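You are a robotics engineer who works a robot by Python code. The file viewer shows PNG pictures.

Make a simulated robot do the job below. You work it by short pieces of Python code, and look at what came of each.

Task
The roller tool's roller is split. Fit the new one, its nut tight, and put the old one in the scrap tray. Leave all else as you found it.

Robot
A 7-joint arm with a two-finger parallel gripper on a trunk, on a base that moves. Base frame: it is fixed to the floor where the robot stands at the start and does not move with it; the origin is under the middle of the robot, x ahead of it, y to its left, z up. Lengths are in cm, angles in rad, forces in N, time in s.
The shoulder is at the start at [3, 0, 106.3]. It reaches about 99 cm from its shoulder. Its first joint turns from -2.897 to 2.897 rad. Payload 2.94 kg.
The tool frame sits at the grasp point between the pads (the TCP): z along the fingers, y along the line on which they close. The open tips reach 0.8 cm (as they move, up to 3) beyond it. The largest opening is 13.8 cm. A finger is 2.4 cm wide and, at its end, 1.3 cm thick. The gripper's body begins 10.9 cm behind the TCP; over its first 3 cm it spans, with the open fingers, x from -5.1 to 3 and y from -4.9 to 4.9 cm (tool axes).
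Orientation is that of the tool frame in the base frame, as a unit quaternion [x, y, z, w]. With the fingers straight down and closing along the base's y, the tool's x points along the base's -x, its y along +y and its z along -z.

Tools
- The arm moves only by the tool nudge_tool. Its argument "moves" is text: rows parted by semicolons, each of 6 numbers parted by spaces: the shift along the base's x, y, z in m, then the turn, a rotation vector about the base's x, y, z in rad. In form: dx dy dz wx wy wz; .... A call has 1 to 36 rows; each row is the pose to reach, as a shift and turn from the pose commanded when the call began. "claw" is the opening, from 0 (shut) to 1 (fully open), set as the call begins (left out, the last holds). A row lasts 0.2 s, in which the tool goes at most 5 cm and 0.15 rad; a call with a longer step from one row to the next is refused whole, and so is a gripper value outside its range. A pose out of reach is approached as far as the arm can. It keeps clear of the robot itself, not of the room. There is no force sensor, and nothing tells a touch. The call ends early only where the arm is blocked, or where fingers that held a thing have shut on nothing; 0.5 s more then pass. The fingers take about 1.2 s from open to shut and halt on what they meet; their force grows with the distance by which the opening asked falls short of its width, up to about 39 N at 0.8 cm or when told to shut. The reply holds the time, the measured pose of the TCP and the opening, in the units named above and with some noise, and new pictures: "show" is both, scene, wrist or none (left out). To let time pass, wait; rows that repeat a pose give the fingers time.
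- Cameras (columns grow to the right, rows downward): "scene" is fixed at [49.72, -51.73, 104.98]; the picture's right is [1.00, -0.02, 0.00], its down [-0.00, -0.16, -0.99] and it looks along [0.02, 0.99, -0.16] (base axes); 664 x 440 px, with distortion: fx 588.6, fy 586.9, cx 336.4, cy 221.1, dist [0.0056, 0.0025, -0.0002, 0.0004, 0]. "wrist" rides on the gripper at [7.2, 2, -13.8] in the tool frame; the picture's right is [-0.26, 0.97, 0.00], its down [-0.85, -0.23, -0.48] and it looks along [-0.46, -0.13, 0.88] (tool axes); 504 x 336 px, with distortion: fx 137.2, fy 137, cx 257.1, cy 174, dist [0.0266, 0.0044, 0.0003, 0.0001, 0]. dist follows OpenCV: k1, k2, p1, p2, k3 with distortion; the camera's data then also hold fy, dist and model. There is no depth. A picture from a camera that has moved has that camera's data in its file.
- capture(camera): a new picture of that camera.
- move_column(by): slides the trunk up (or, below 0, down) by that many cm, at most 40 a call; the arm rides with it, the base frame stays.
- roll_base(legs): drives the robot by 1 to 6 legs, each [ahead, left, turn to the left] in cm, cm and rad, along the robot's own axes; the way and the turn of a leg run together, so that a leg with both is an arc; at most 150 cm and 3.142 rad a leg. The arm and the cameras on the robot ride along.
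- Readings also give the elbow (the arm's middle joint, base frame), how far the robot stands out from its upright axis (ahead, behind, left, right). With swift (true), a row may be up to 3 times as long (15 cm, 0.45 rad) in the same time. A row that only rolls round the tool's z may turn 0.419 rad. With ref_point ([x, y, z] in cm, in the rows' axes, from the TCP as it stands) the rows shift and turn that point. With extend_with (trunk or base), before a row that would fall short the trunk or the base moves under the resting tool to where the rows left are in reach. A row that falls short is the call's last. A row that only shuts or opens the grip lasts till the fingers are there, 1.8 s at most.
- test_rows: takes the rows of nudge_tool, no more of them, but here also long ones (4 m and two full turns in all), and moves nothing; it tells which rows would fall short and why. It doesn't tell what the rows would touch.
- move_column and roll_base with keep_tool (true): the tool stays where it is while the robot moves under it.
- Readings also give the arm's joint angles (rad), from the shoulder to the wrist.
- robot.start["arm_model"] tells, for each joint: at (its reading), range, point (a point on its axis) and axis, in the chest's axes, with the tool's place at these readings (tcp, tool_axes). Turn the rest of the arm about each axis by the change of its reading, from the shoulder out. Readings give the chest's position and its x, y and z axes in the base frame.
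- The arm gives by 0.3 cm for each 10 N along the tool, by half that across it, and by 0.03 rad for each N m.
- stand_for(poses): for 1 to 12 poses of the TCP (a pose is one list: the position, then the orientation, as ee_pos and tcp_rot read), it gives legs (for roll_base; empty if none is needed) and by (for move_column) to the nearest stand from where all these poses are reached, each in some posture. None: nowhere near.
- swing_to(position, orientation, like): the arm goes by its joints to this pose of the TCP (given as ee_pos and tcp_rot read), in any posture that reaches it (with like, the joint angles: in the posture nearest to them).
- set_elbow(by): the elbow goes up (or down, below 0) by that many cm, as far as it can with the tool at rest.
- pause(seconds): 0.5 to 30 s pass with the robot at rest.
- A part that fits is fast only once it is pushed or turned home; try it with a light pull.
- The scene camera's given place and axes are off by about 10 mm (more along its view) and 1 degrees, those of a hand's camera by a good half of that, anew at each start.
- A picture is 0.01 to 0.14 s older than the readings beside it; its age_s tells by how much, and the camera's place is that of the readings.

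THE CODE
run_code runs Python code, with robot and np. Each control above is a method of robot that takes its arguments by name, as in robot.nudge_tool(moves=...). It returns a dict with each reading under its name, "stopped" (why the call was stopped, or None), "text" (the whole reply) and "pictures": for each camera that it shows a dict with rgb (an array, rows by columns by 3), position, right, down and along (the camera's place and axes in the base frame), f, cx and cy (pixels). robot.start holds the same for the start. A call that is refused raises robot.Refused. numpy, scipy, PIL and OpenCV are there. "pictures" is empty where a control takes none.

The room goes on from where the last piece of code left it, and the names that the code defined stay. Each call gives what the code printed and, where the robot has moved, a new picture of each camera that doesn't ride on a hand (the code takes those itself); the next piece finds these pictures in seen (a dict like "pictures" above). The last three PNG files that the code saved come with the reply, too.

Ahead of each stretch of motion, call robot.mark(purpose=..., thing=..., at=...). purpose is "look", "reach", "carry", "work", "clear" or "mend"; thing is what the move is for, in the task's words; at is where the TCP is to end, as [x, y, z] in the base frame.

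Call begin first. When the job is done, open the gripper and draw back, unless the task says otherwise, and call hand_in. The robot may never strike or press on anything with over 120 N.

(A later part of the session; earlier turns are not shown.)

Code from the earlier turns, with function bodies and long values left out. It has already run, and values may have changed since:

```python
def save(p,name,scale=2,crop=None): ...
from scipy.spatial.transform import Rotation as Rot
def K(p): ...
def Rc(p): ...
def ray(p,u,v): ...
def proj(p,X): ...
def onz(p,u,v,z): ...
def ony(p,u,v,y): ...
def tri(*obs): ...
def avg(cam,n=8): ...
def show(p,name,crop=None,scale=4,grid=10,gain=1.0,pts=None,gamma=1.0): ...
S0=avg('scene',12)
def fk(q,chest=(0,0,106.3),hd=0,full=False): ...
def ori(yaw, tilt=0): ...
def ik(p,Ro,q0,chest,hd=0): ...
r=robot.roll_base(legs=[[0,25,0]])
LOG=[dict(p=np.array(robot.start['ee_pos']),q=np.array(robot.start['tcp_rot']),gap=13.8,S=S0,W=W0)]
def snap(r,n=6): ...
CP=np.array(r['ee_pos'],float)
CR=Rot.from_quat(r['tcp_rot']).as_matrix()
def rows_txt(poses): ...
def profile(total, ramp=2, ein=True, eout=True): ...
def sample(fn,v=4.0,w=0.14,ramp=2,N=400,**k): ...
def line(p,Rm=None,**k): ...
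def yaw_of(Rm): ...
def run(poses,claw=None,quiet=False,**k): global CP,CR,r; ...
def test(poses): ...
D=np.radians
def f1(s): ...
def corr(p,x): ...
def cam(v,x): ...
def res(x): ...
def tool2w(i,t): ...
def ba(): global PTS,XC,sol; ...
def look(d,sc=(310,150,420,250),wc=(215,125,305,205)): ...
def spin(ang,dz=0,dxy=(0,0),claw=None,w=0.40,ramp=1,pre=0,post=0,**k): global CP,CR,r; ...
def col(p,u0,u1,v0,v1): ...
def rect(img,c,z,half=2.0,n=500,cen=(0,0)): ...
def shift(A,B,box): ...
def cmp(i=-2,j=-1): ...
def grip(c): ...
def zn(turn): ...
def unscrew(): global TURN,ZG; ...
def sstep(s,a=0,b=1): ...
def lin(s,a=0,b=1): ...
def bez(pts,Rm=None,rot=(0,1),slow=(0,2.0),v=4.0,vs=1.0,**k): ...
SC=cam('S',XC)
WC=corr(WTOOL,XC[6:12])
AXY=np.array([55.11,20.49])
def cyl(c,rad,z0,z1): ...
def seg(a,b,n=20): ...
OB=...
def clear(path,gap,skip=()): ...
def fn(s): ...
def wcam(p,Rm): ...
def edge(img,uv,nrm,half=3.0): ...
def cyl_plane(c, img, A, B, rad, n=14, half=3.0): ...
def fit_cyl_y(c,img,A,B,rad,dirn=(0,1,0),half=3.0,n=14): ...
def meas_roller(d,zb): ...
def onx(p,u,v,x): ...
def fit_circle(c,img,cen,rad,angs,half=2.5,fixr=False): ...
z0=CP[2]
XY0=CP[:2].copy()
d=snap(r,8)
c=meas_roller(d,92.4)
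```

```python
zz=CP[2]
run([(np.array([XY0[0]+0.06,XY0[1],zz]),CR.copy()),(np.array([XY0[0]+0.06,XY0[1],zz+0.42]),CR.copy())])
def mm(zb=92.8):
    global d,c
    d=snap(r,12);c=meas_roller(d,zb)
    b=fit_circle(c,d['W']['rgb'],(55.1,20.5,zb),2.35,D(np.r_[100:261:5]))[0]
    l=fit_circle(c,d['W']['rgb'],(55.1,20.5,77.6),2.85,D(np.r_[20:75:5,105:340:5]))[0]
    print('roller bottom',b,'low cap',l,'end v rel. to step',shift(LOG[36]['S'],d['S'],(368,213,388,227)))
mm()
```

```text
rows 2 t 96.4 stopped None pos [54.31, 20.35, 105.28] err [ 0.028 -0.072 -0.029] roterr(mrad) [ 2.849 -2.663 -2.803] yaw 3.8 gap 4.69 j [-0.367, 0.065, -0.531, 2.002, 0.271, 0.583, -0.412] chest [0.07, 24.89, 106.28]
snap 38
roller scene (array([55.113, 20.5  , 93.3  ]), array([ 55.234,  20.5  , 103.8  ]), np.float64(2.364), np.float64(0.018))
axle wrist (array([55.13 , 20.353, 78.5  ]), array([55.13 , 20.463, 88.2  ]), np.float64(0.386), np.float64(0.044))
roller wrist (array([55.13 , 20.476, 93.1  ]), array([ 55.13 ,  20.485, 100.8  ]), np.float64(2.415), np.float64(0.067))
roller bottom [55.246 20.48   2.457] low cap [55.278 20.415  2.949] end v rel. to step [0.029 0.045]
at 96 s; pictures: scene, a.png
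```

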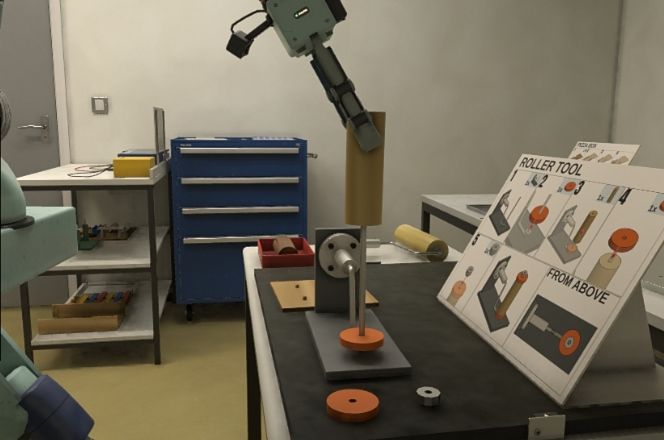

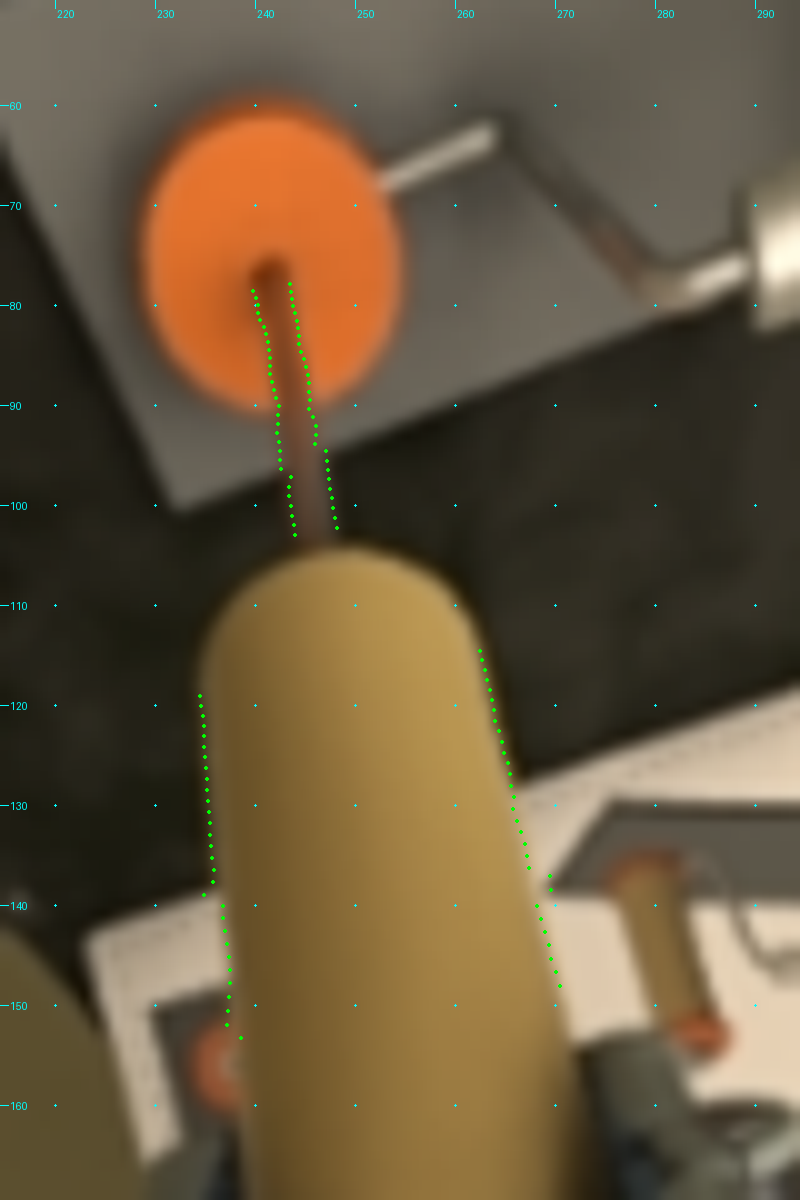

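```python
mm()
for i in (33,34,35,36,37,38,39): print(i,'end',shift(LOG[36]['S'],LOG[i]['S'],(368,213,388,227)),'top',shift(LOG[36]['S'],LOG[i]['S'],(374,105,392,120)),'finger',shift(LOG[36]['S'],LOG[i]['S'],(325,70,360,108)),'body',shift(LOG[36]['S'],LOG[i]['S'],(270,14,340,50)),LOG[i]['W']['position'])
show(np.hstack([LOG[i]['S']['rgb'][205:235,340:388] for i in (31,34,35,39)]),'b.png',scale=7,grid=0,gain=1.4)
```

```text
snap 39
roller scene (array([55.113, 20.5  , 93.3  ]), array([ 55.234,  20.5  , 103.8  ]), np.float64(2.364), np.float64(0.018))
axle wrist (array([55.13 , 20.352, 78.5  ]), array([55.13 , 20.462, 88.2  ]), np.float64(0.387), np.float64(0.044))
roller wrist (array([55.13 , 20.478, 93.1  ]), array([ 55.13 ,  20.483, 100.8  ]), np.float64(2.415), np.float64(0.068))
roller bottom [55.245 20.48   2.456] low cap [55.278 20.415  2.949] end v rel. to step [0.032 0.046]
33 end [ 0.82  -9.028] top [ 1.27  -9.608] finger [ 1.228 -9.869] body [  1.538 -10.403] [ 41.03  21.49 114.46]
34 end [ 0.46  -0.046] top [0.642 0.014] finger [0.109 0.195] body [-0.367  0.536] [ 40.83  21.56 113.21]
35 end [ 0.354 -1.583] top [ 0.523 -1.832] finger [ 0.561 -2.108] body [ 0.95  -2.344] [ 41.04  21.35 113.5 ]
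36 end [0. 0.] top [0. 0.] finger [0. 0.] body [0. 0.] [ 40.85  21.47 113.3 ]
37 end [0.179 0.078] top [2.368 0.161] finger [ 1.925 -0.12 ] body [ 2.252 -0.303] [ 41.1   21.59 113.4 ]
38 end [0.029 0.045] top [1.458 0.068] finger [ 1.009 -0.097] body [ 1.222 -0.171] [ 41.    21.55 113.38]
39 end [0.032 0.046] top [1.46  0.067] finger [ 1.009 -0.095] body [ 1.221 -0.172] [ 41.    21.55 113.38]
at 96 s; pictures: a.png, b.png
```

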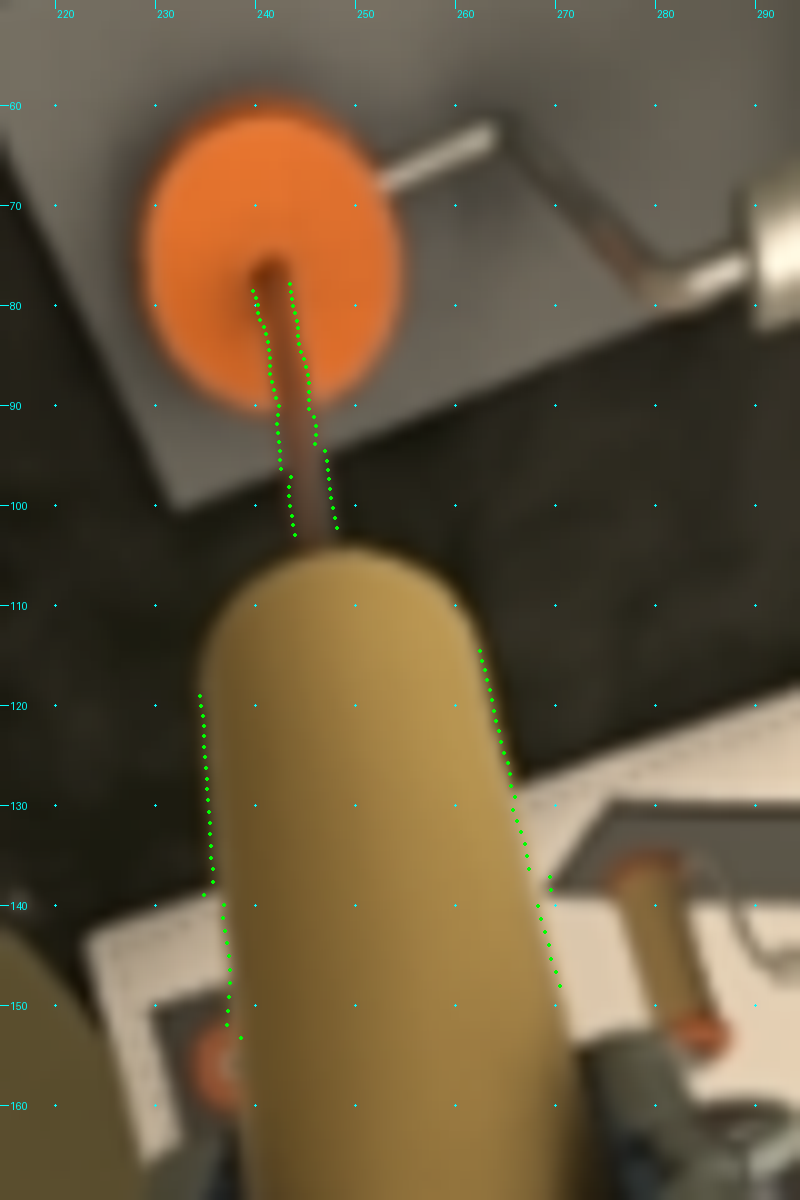

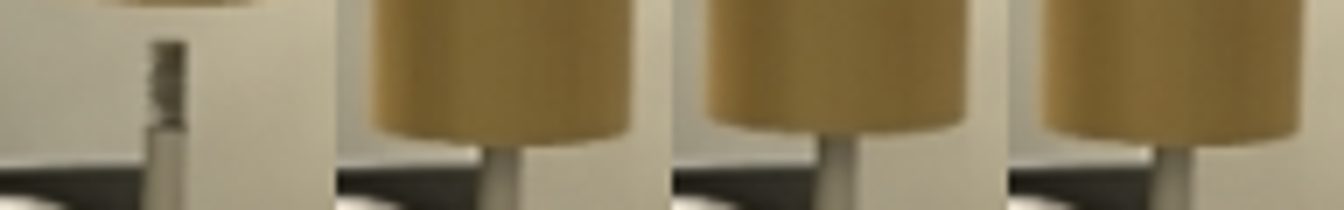

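```python
run([(CP+[0.01,0,.06],CR.copy()),(CP+[0.02,0,.12],CR.copy())])
mm()
```

```text
rows 2 t 97.0 stopped None pos [54.33, 20.35, 105.4] err [ 0.028 -0.072 -0.029] roterr(mrad) [ 4.713 -0.665 -2.268] yaw 3.9 gap 4.69 j [-0.367, 0.065, -0.531, 1.995, 0.267, 0.593, -0.407] chest [0.05, 24.89, 106.29]
snap 40
roller scene (array([55.12, 20.5 , 93.3 ]), array([ 55.242,  20.5  , 103.8  ]), np.float64(2.365), np.float64(0.018))
axle wrist (array([55.13 , 20.333, 78.5  ]), array([55.13 , 20.471, 88.2  ]), np.float64(0.384), np.float64(0.048))
roller wrist (array([55.13 , 20.486, 93.1  ]), array([ 55.13 ,  20.486, 100.8  ]), np.float64(2.413), np.float64(0.072))
roller bottom [55.401 20.481  2.482] low cap [55.316 20.401  2.94 ] end v rel. to step [ 0.193 -1.672]
at 97 s; pictures: scene, a.png
```

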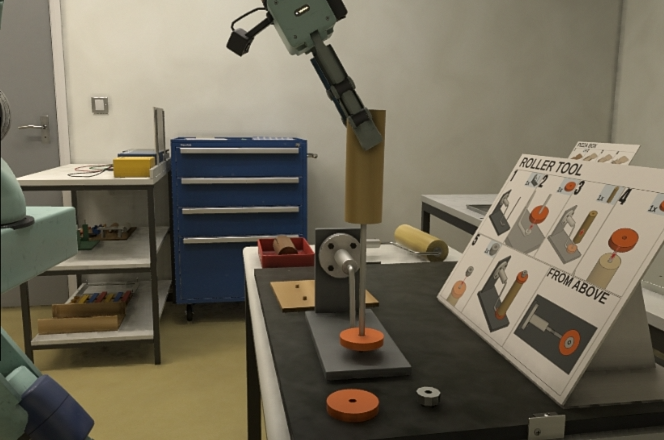

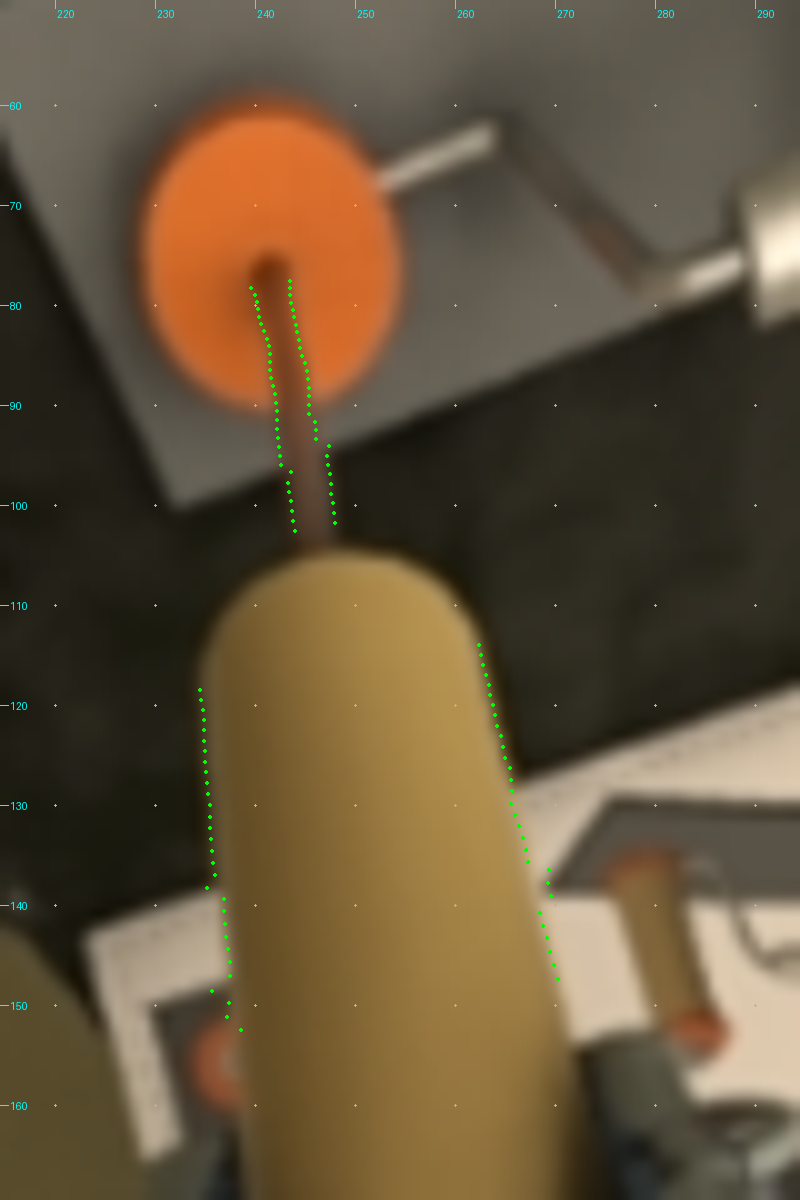

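```python
def about(G,w,dp=(0,0,0)):
    Q=Rot.from_rotvec(w).as_matrix(); return G+Q@(CP-G)+np.array(dp),Q@CR
G=CP+1.8*CR[:,2]
run([about(G,[0,-.0045,0],(0,0,-.08)),about(G,[0,-.0065,0],(0,0,-.12))])
mm(92.75)
```

```text
rows 2 t 97.5 stopped None pos [54.32, 20.35, 105.41] err [ 0.028 -0.072  0.107] roterr(mrad) [ 4.721  5.835 -2.253] yaw 3.9 gap 4.69 j [-0.367, 0.065, -0.531, 1.995, 0.267, 0.593, -0.408] chest [0.05, 24.89, 106.29]
snap 41
roller scene (array([55.116, 20.5  , 93.25 ]), array([ 55.236,  20.5  , 103.75 ]), np.float64(2.365), np.float64(0.018))
axle wrist (array([55.13 , 20.321, 78.5  ]), array([55.13 , 20.484, 88.15 ]), np.float64(0.381), np.float64(0.049))
roller wrist (array([55.13 , 20.485, 93.05 ]), array([ 55.13 ,  20.502, 100.75 ]), np.float64(2.402), np.float64(0.067))
roller bottom [55.411 20.484  2.471] low cap [55.437 20.394  2.932] end v rel. to step [ 0.173 -1.718]
at 98 s; pictures: scene, a.png
```

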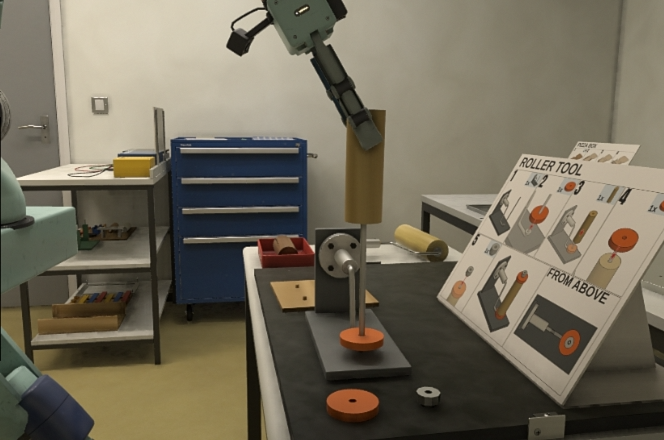

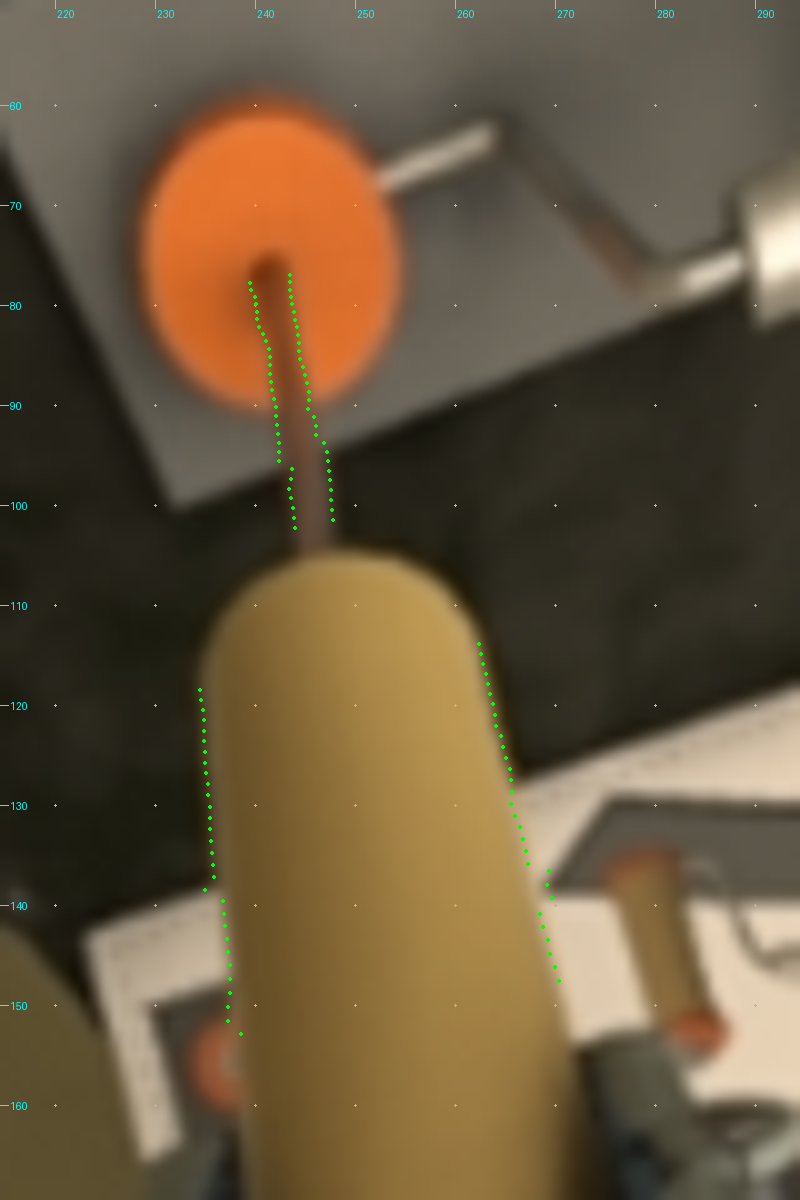

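```python
robot.mark(purpose='carry',thing='the new roller',at=[CP[0],CP[1],z0-16.3])
run(line(CP+[0.02,0.0,-0.55],v=.15,ramp=0))
mm(92.4)
```

```text
rows 4 t 98.7 stopped None pos [54.22, 20.36, 104.73] err [-0.092 -0.062 -0.023] roterr(mrad) [ 3.079 -2.474 -2.78 ] yaw 3.8 gap 4.69 j [-0.361, 0.068, -0.527, 2.016, 0.286, 0.562, -0.429] chest [0.05, 24.89, 106.28]
snap 42
roller scene (array([55.15, 20.5 , 92.9 ]), array([ 55.213,  20.5  , 103.4  ]), np.float64(2.364), np.float64(0.017))
axle wrist (array([55.13 , 20.379, 78.5  ]), array([55.13 , 20.461, 87.8  ]), np.float64(0.386), np.float64(0.038))
roller wrist (array([55.13 , 20.479, 92.7  ]), array([ 55.13 ,  20.511, 100.4  ]), np.float64(2.397), np.float64(0.061))
roller bottom [55.232 20.485  2.434] low cap [55.318 20.422  2.938] end v rel. to step [0.217 3.675]
at 99 s; pictures: scene, a.png
```

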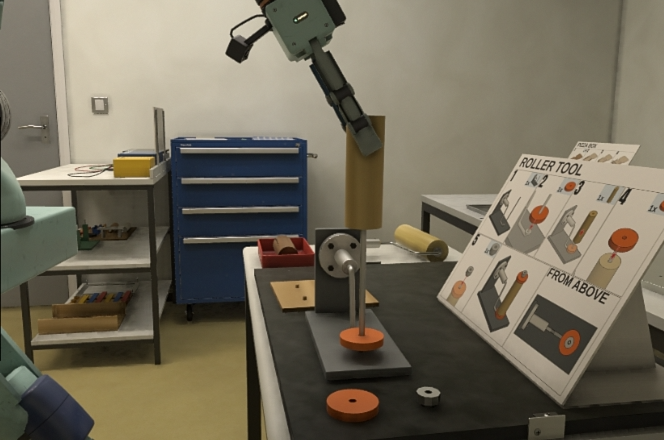

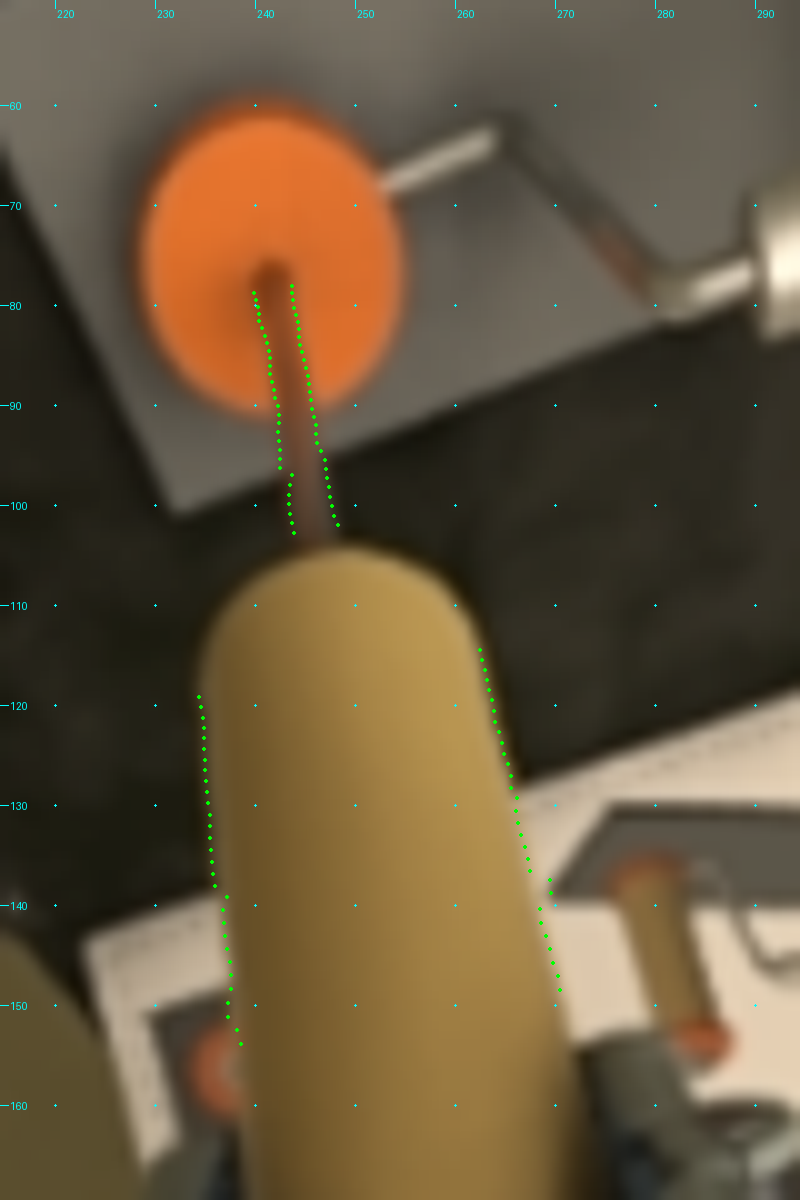

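```python
z1=CP[2]
run(line(CP+[-0.02,0,-2.5],v=.9,ramp=0))
if r['ee_pos'][2]-CP[2]<0.3:
    run(bez([np.array([CP[0]-0.06,CP[1]+0.01,z1-14.8])],v=1.6,vs=.5,slow=(0,.7),ramp=1))
d=snap(r,8);print('stand',shift(S0,d['S'],(318,355,418,383)))
look(d,sc=(300,180,430,370),wc=(205,90,315,230))
show(np.hstack([LOG[i]['S']['rgb'][200:360,330:395] for i in (21,-1)]),'c.png',scale=7,grid=0,gain=1.4)
```

```text
rows 3 t 99.8 stopped None pos [54.19, 20.49, 102.31] err [-0.102  0.068  0.057] roterr(mrad) [ 3.079 -2.474 -2.78 ] yaw 3.8 gap 4.69 j [-0.344, 0.099, -0.513, 2.058, 0.349, 0.497, -0.489] chest [0.05, 24.88, 106.29]
rows 11 t 102.1 stopped None pos [54.27, 20.47, 90.02] err [0.038 0.038 0.067] roterr(mrad) [ 2.555 -2.492 -0.851] yaw 4.0 gap 4.69 j [-0.038, 0.314, -0.204, 2.194, 0.997, 0.206, -1.148] chest [0.02, 24.89, 106.25]
snap 43
stand [-0.075 -0.053]
tcp from cam [54.253 20.416 90.04 ] err [ 0.021 -0.016  0.087] [ 2.392 -4.238 -0.96 ]
at 102 s; pictures: scene, a.png, b.png, c.png
```

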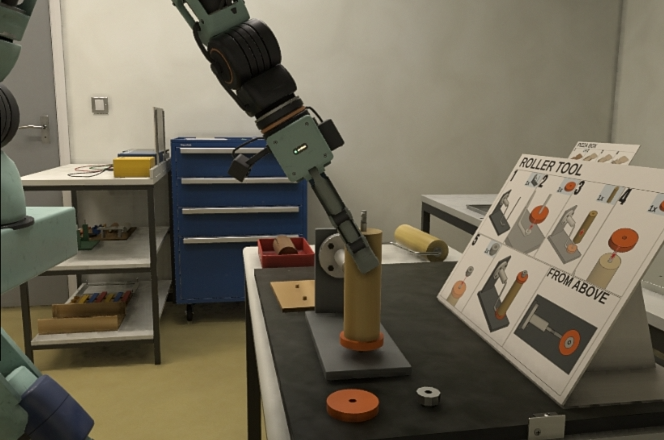

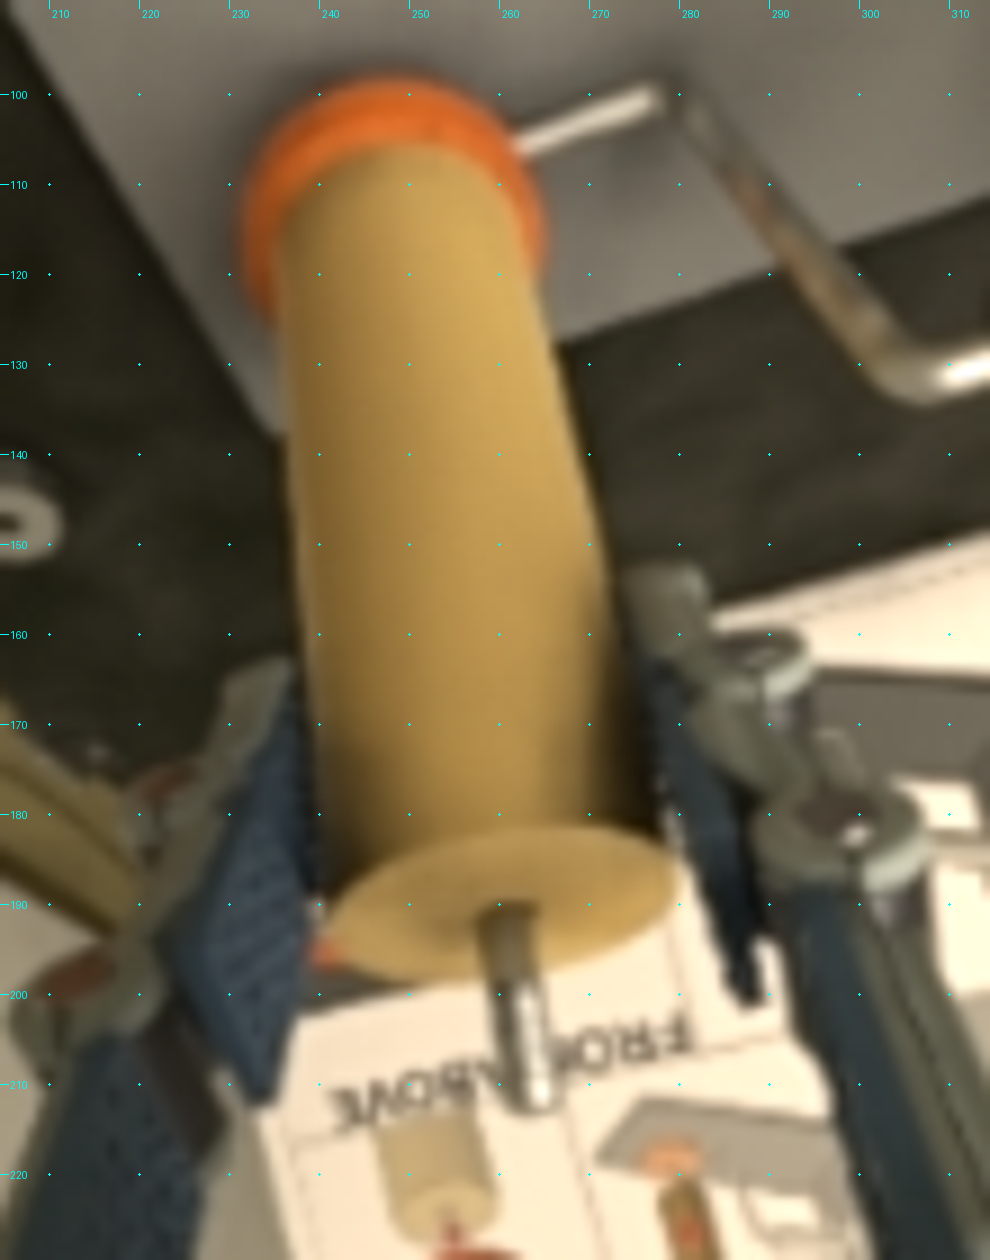

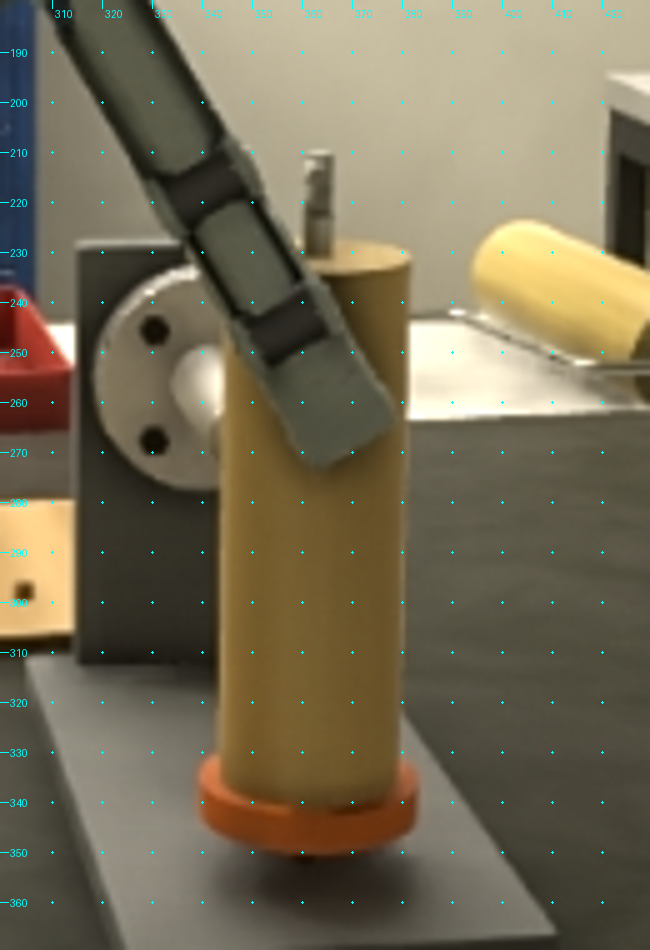

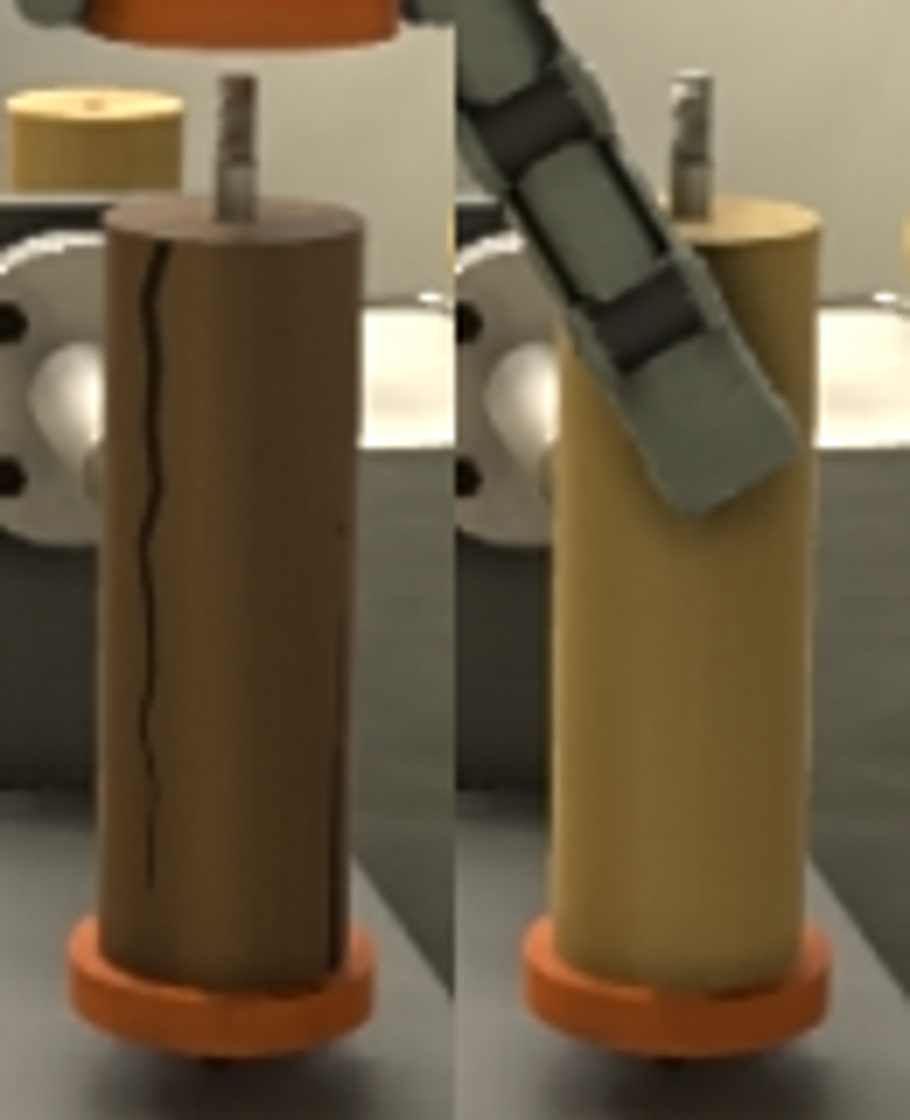

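```python
robot.mark(purpose='clear',thing='the new roller',at=(CP+[-5,0,7]).tolist())
grip(0.54)
del OB['new']
Pc=np.array([53.28,8.02,76.83]);Rcap=ori(D(4))
path=bez([CP+[-7,-.5,7],CP+[-12,-4,12],[50,7,99],Pc+[0,0,14],Pc],Rcap,rot=(.15,.75),slow=(0,1.0),vs=1.2)
print(np.array([p for p,_ in path]));cl=clear(path,7.45);test(path)
if cl>0.6:
    robot.mark(purpose='reach',thing='the upper end cap',at=Pc.tolist())
    run(path)
    d=snap(r);look(d,sc=(295,340,405,440),wc=(205,120,315,210))
    print('cap in tool',fit_circle(WC,d['W']['rgb'],(0,0,2.16),2.85,D(np.r_[0:360:6]))[:2])
    for i in (19,20,21,22,23): print(i,fit_circle(WC,LOG[i]['W']['rgb'],(0.1,0,2.16),2.85,D(np.r_[0:360:6]))[:2])
```

```text
rows 1 t 102.9 stopped None pos [54.19, 20.46, 90.13] err [-0.042  0.028  0.177] roterr(mrad) [ 3.603 -2.456 -4.71 ] yaw 3.7 gap 7.49 j [-0.035, 0.316, -0.201, 2.194, 1.0, 0.204, -1.154] chest [0.04, 24.89, 106.24]
[[53.363 20.35  90.823]
 [51.643 20.037 92.562]
 [49.209 19.025 95.145]
 [47.404 16.82  97.389]
 [47.446 13.684 97.797]
 [48.912 10.94  95.962]
 [50.466  9.324 93.039]
 [51.692  8.48  89.66 ]
 [52.535  8.114 86.081]
 [53.035  8.01  82.419]
 [53.225  8.01  79.583]
 [53.271  8.018 77.951]
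 [53.279  8.02  77.2  ]
 [53.28   8.02  76.83 ]]
{'roller': (1.4, 0), 'axle': (3.3, 1), 'upright': (2.2, 0), 'card': (20.1, 13), 'tray': (52.9, 0), 'nut': (6.9, 13), 'cap': (0.9, 13)}
every row is in reach
rows 14 t 106.0 stopped None pos [53.17, 7.93, 76.69] err [-0.11 -0.09 -0.14] roterr(mrad) [ 2.139 -3.929 -1.771] yaw 3.9 gap 7.49 j [0.019, 0.848, -0.426, 1.66, 0.483, 0.74, -0.75] chest [0.04, 24.89, 106.26]
snap 44
tcp from cam [53.319  8.137 76.795] err [ 0.039  0.117 -0.035] [ 3.746 -2.823 -0.636]
cap in tool (array([-0.113, -0.135,  2.945]), np.float64(0.054))
19 (array([ 0.137, -0.02 ,  2.893]), np.float64(0.042))
20 (array([0.152, 0.043, 2.895]), np.float64(0.054))
21 (array([0.159, 0.042, 2.9  ]), np.float64(0.058))
22 (array([0.142, 0.039, 2.899]), np.float64(0.018))
23 (array([-0.014, -0.012,  2.954]), np.float64(0.012))
at 106 s; pictures: scene, a.png, b.png
```

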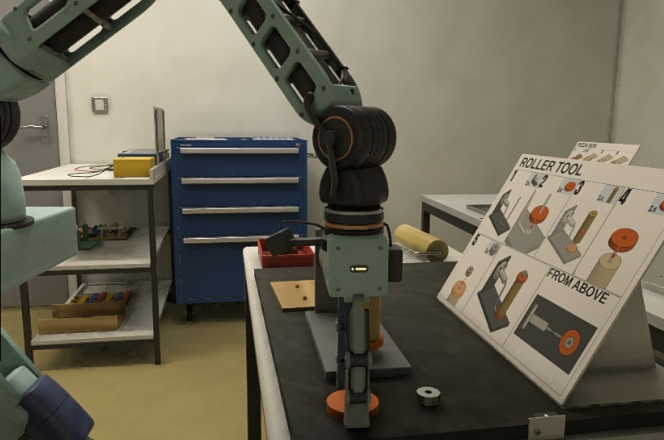

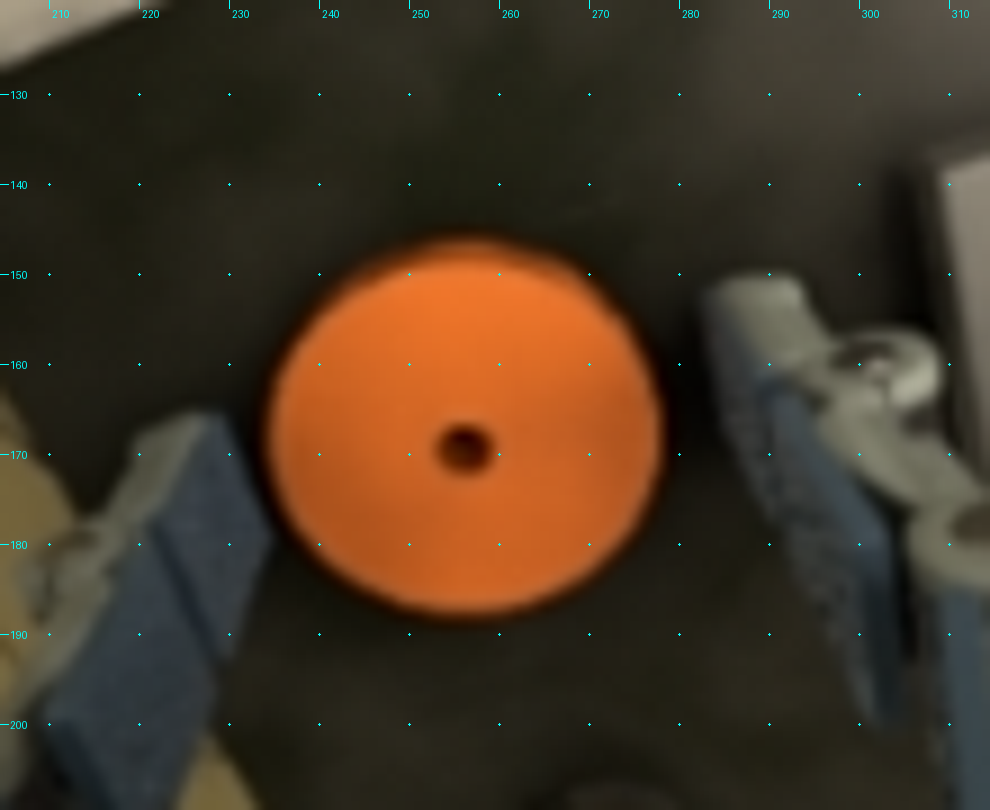

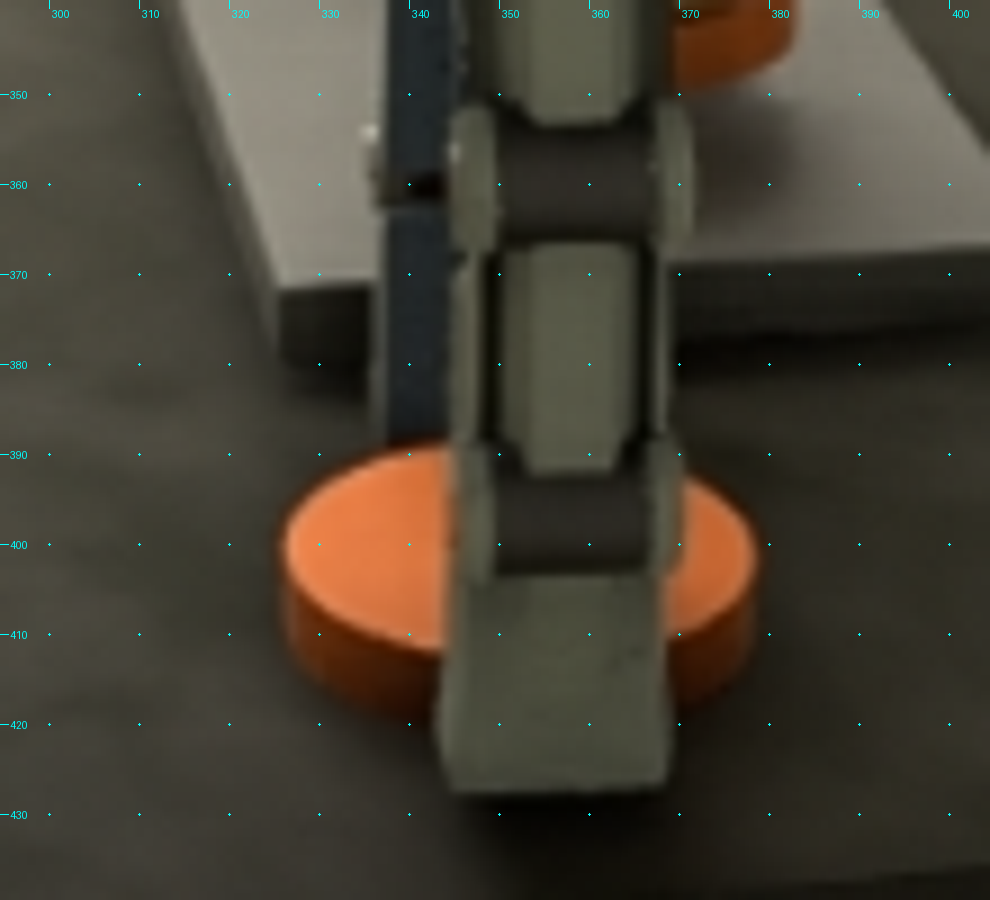

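```python
run([(CP+np.array([0,-.12,.15])*f,CR.copy()) for f in (.5,1,1,1,1)],claw=0.0)
d=snap(r);cc=fit_circle(WC,d['W']['rgb'],(0,0,2.16),2.85,D(np.r_[0:360:6]))[0];print(cc)
off=CR@np.array([cc[0]-.05,cc[1]-.04,0])
Ph=np.array([AXY[0]-off[0],20.45-off[1],98.15])
if 5.4<r['finger_gap']<6.0:
    robot.mark(purpose='carry',thing='the upper end cap',at=[Ph[0],Ph[1],94.8])
    path=bez([CP+[0,0,19],CP+[0,0,27],Ph+[0,-1,5],Ph],slow=(0,0.3),vs=1.5)
    print(np.array([p for p,_ in path]))
    run(path)
    d=snap(r,10);look(d,wc=(205,110,315,210))
```

```text
rows 5 t 107.1 stopped None pos [53.2, 7.93, 76.85] err [-0.08  0.03 -0.13] roterr(mrad) [ 2.139 -3.929 -1.771] yaw 3.9 gap 5.75 j [0.021, 0.845, -0.428, 1.66, 0.482, 0.742, -0.752] chest [0.04, 24.89, 106.26]
snap 45
[-0.023  0.055  2.908]
[[ 53.28    7.9    78.222]
 [ 53.281   7.906  80.706]
 [ 53.288   7.954  84.431]
 [ 53.311   8.106  88.153]
 [ 53.366   8.469  91.859]
 [ 53.483   9.243  95.498]
 [ 53.719  10.822  98.845]
 [ 54.142  13.694 101.088]
 [ 54.66   17.319 101.157]
 [ 54.971  19.694  99.648]
 [ 55.032  20.302  98.605]
 [ 55.038  20.429  98.15 ]]
rows 12 t 109.8 stopped None pos [54.89, 20.5, 98.0] err [-0.148  0.071 -0.15 ] roterr(mrad) [-0.07   2.    -1.771] yaw 3.9 gap 5.75 j [-0.291, 0.51, -0.525, 1.548, 0.271, 1.159, -0.358] chest [0.04, 24.89, 106.28]
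snap 46
tcp from cam [54.96  20.451 98.01 ] err [-0.078  0.022 -0.14 ] [ 0.16   1.272 -2.849]
at 110 s; pictures: scene, a.png, b.png
```

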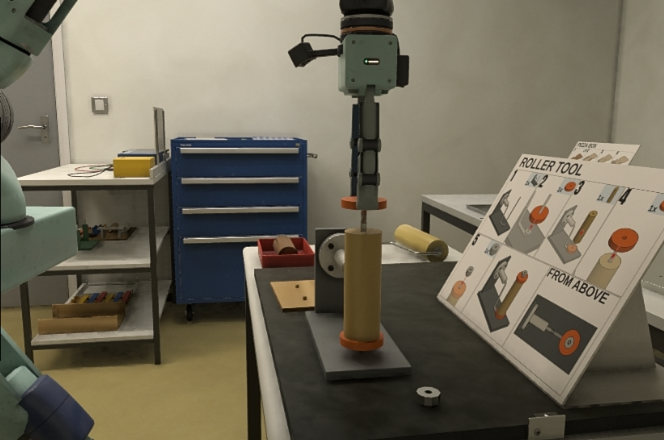

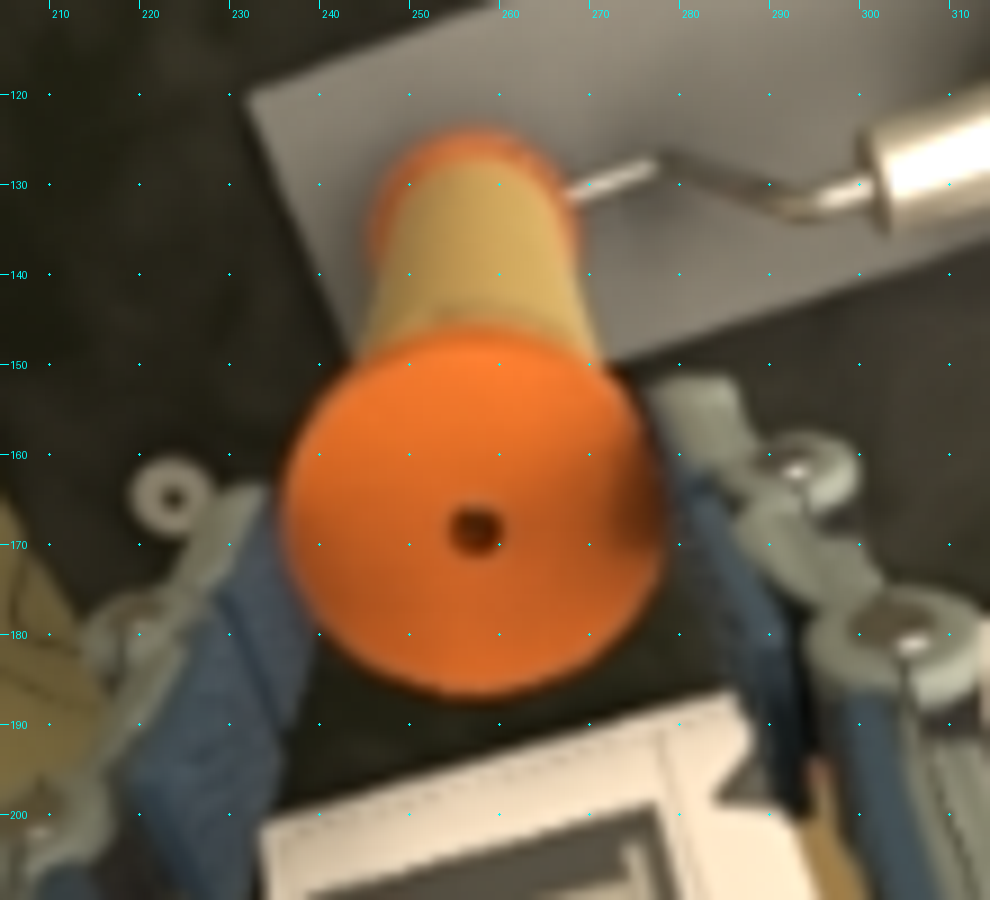

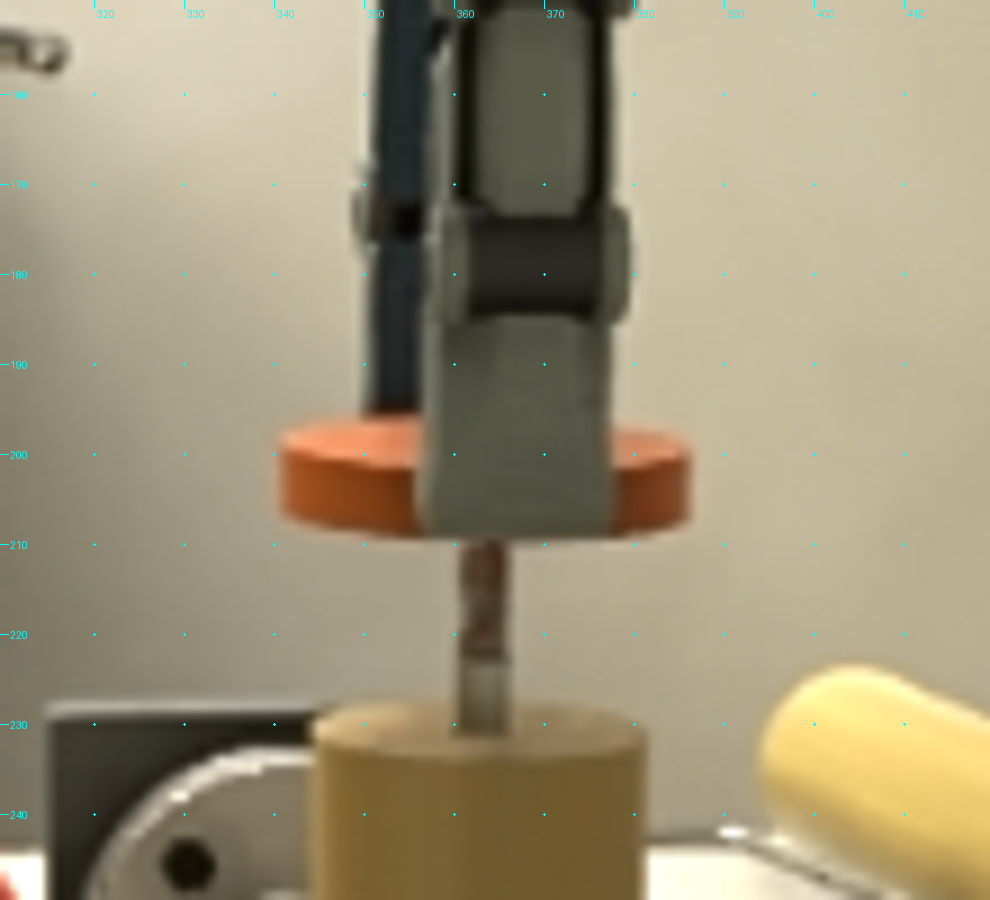

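```python
def meas_cap(d,zb,ztcp):
    print('cap scene',fit_cyl_y(SC,d['S']['rgb'],[55.15,20.5,zb+.25],[55.15,20.5,zb+.85],2.85,dirn=(1,0,0),n=10)[:4])
    a=fit_circle(WC,d['W']['rgb'],(0,0,2.16),2.85,D(np.r_[0:360:6]));print('cap',a[:2])
    zl=ztcp-77.6
    l=fit_circle(WC,d['W']['rgb'],(0.2,0,zl),2.85,D(np.r_[-80:115:5]),half=1.3);print('low',l[:2])
    b=fit_cyl_y(WC,d['W']['rgb'],[0.15,0.04,zl-4],[0.1,0.04,10],2.35,n=14,half=1.8);print('roller',b[:4])
    show(d['W'],'a.png',(225,115,290,195),scale=14,pts=np.vstack([a[2],l[2],b[4]]),gain=1.2)
print('seated cap scene',fit_cyl_y(SC,LOG[14]['S']['rgb'],[55.15,20.5,91.9],[55.15,20.5,92.5],2.85,dirn=(1,0,0),n=10)[:4])
for i,z in ((4,96.15),(5,96.2),(6,96.3),(20,94.87)):
    print(i,'low',fit_circle(WC,LOG[i]['W']['rgb'],(0.2,0,z-77.6),2.85,D(np.r_[-80:115:5]),half=1.3)[:2], (Rot.from_quat(LOG[i]['q']).as_matrix().T@[0,0,-16])[:2])
meas_cap(d,94.8,98.03)
```

```text
seated cap scene (array([55.136, 20.5  , 91.9  ]), array([55.132, 20.5  , 92.5  ]), np.float64(2.901), np.float64(0.044))
4 low (array([0.061, 0.016, 2.92 ]), np.float64(0.036)) [ 0.036 -0.062]
5 low (array([ 0.023, -0.049,  2.955]), np.float64(0.029)) [ 0.048 -0.089]
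6 low (array([ 0.068, -0.046,  2.845]), np.float64(0.061)) [-0.01 -0.03]
20 low (array([0.203, 0.056, 2.877]), np.float64(0.032)) [ 0.069 -0.02 ]
cap scene (array([55.161, 20.5  , 95.05 ]), array([55.16, 20.5 , 95.65]), np.float64(2.87), np.float64(0.007))
cap (array([0.035, 0.116, 2.959]), np.float64(0.07))
low (array([0.029, 0.027, 2.859]), np.float64(0.024))
roller (array([ 0.15 ,  0.225, 16.43 ]), array([ 0.1  ,  0.156, 10.   ]), np.float64(2.34), np.float64(0.039))
at 110 s; pictures: a.png
```

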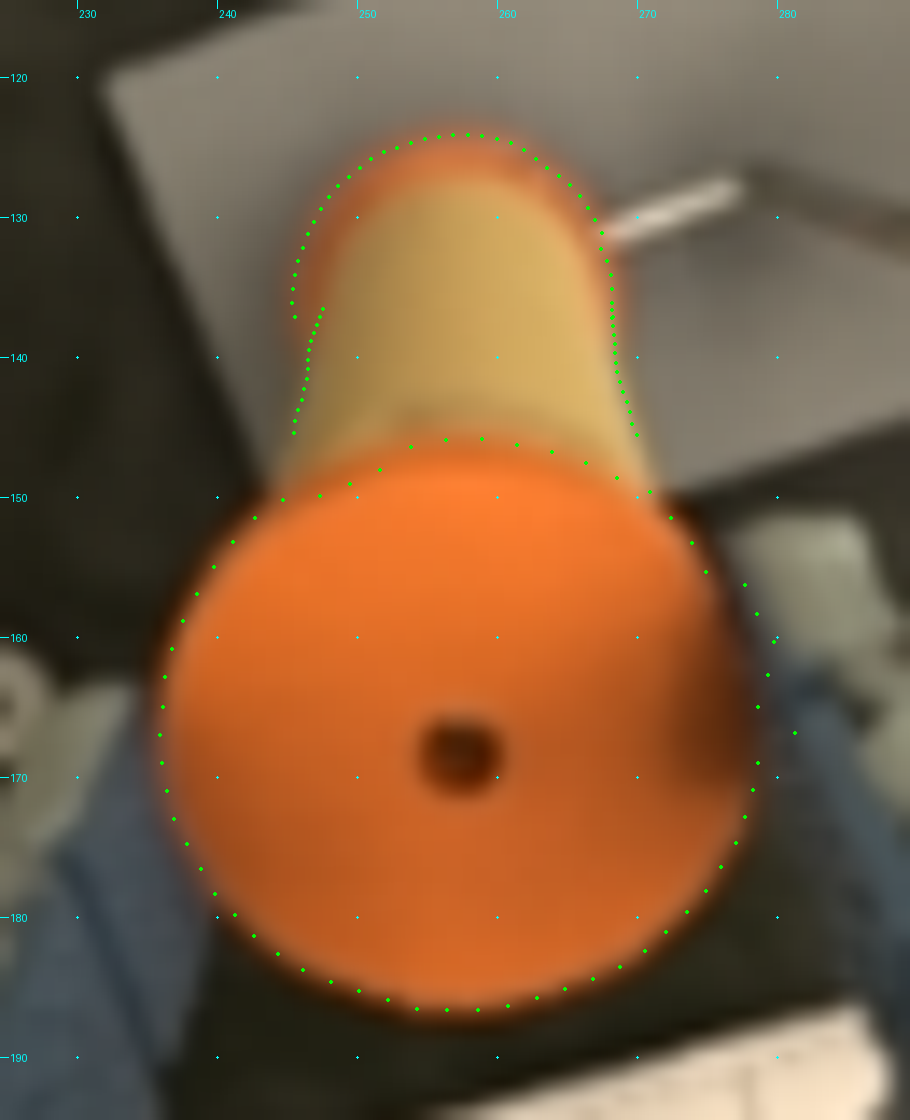

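```python
run(line(CP+[0,0.04,-1.0],v=.3,ramp=0))
d=snap(r);sh=shift(LOG[-2]['S'],d['S'],(336,192,358,212));print(sh)
if sh[1]>6:
    run(line(CP+[0,0,-0.85],v=.3,ramp=0))
    d=snap(r,10);meas_cap(d,92.95,96.2)
    show(d['S'],'b.png',(330,190,400,240),scale=14,gain=1.4);show(d['W'],'c.png',(243,155,273,185),scale=30,gain=1.3,grid=5)
```

```text
rows 4 t 111.0 stopped None pos [54.87, 20.55, 97.08] err [-0.168  0.081 -0.07 ] roterr(mrad) [-0.07   2.    -1.771] yaw 3.9 gap 5.75 j [-0.312, 0.524, -0.552, 1.562, 0.293, 1.141, -0.374] chest [0.04, 25.0, 106.22]
snap 47
[-0.531  7.318]
rows 3 t 111.8 stopped None pos [55.06, 20.47, 96.21] err [ 0.022  0.001 -0.09 ] roterr(mrad) [ 1.86   4.069 -1.771] yaw 3.9 gap 5.75 j [-0.309, 0.534, -0.546, 1.573, 0.298, 1.121, -0.379] chest [0.05, 24.99, 106.22]
snap 48
cap scene (array([55.182, 20.5  , 93.2  ]), array([55.172, 20.5  , 93.8  ]), np.float64(2.871), np.float64(0.01))
cap (array([0.016, 0.105, 2.944]), np.float64(0.071))
low (array([-0.013, -0.045,  2.886]), np.float64(0.028))
roller (array([ 0.15 ,  0.145, 14.6  ]), array([ 0.1  ,  0.083, 10.   ]), np.float64(2.332), np.float64(0.029))
at 112 s; pictures: scene, a.png, b.png, c.png
```

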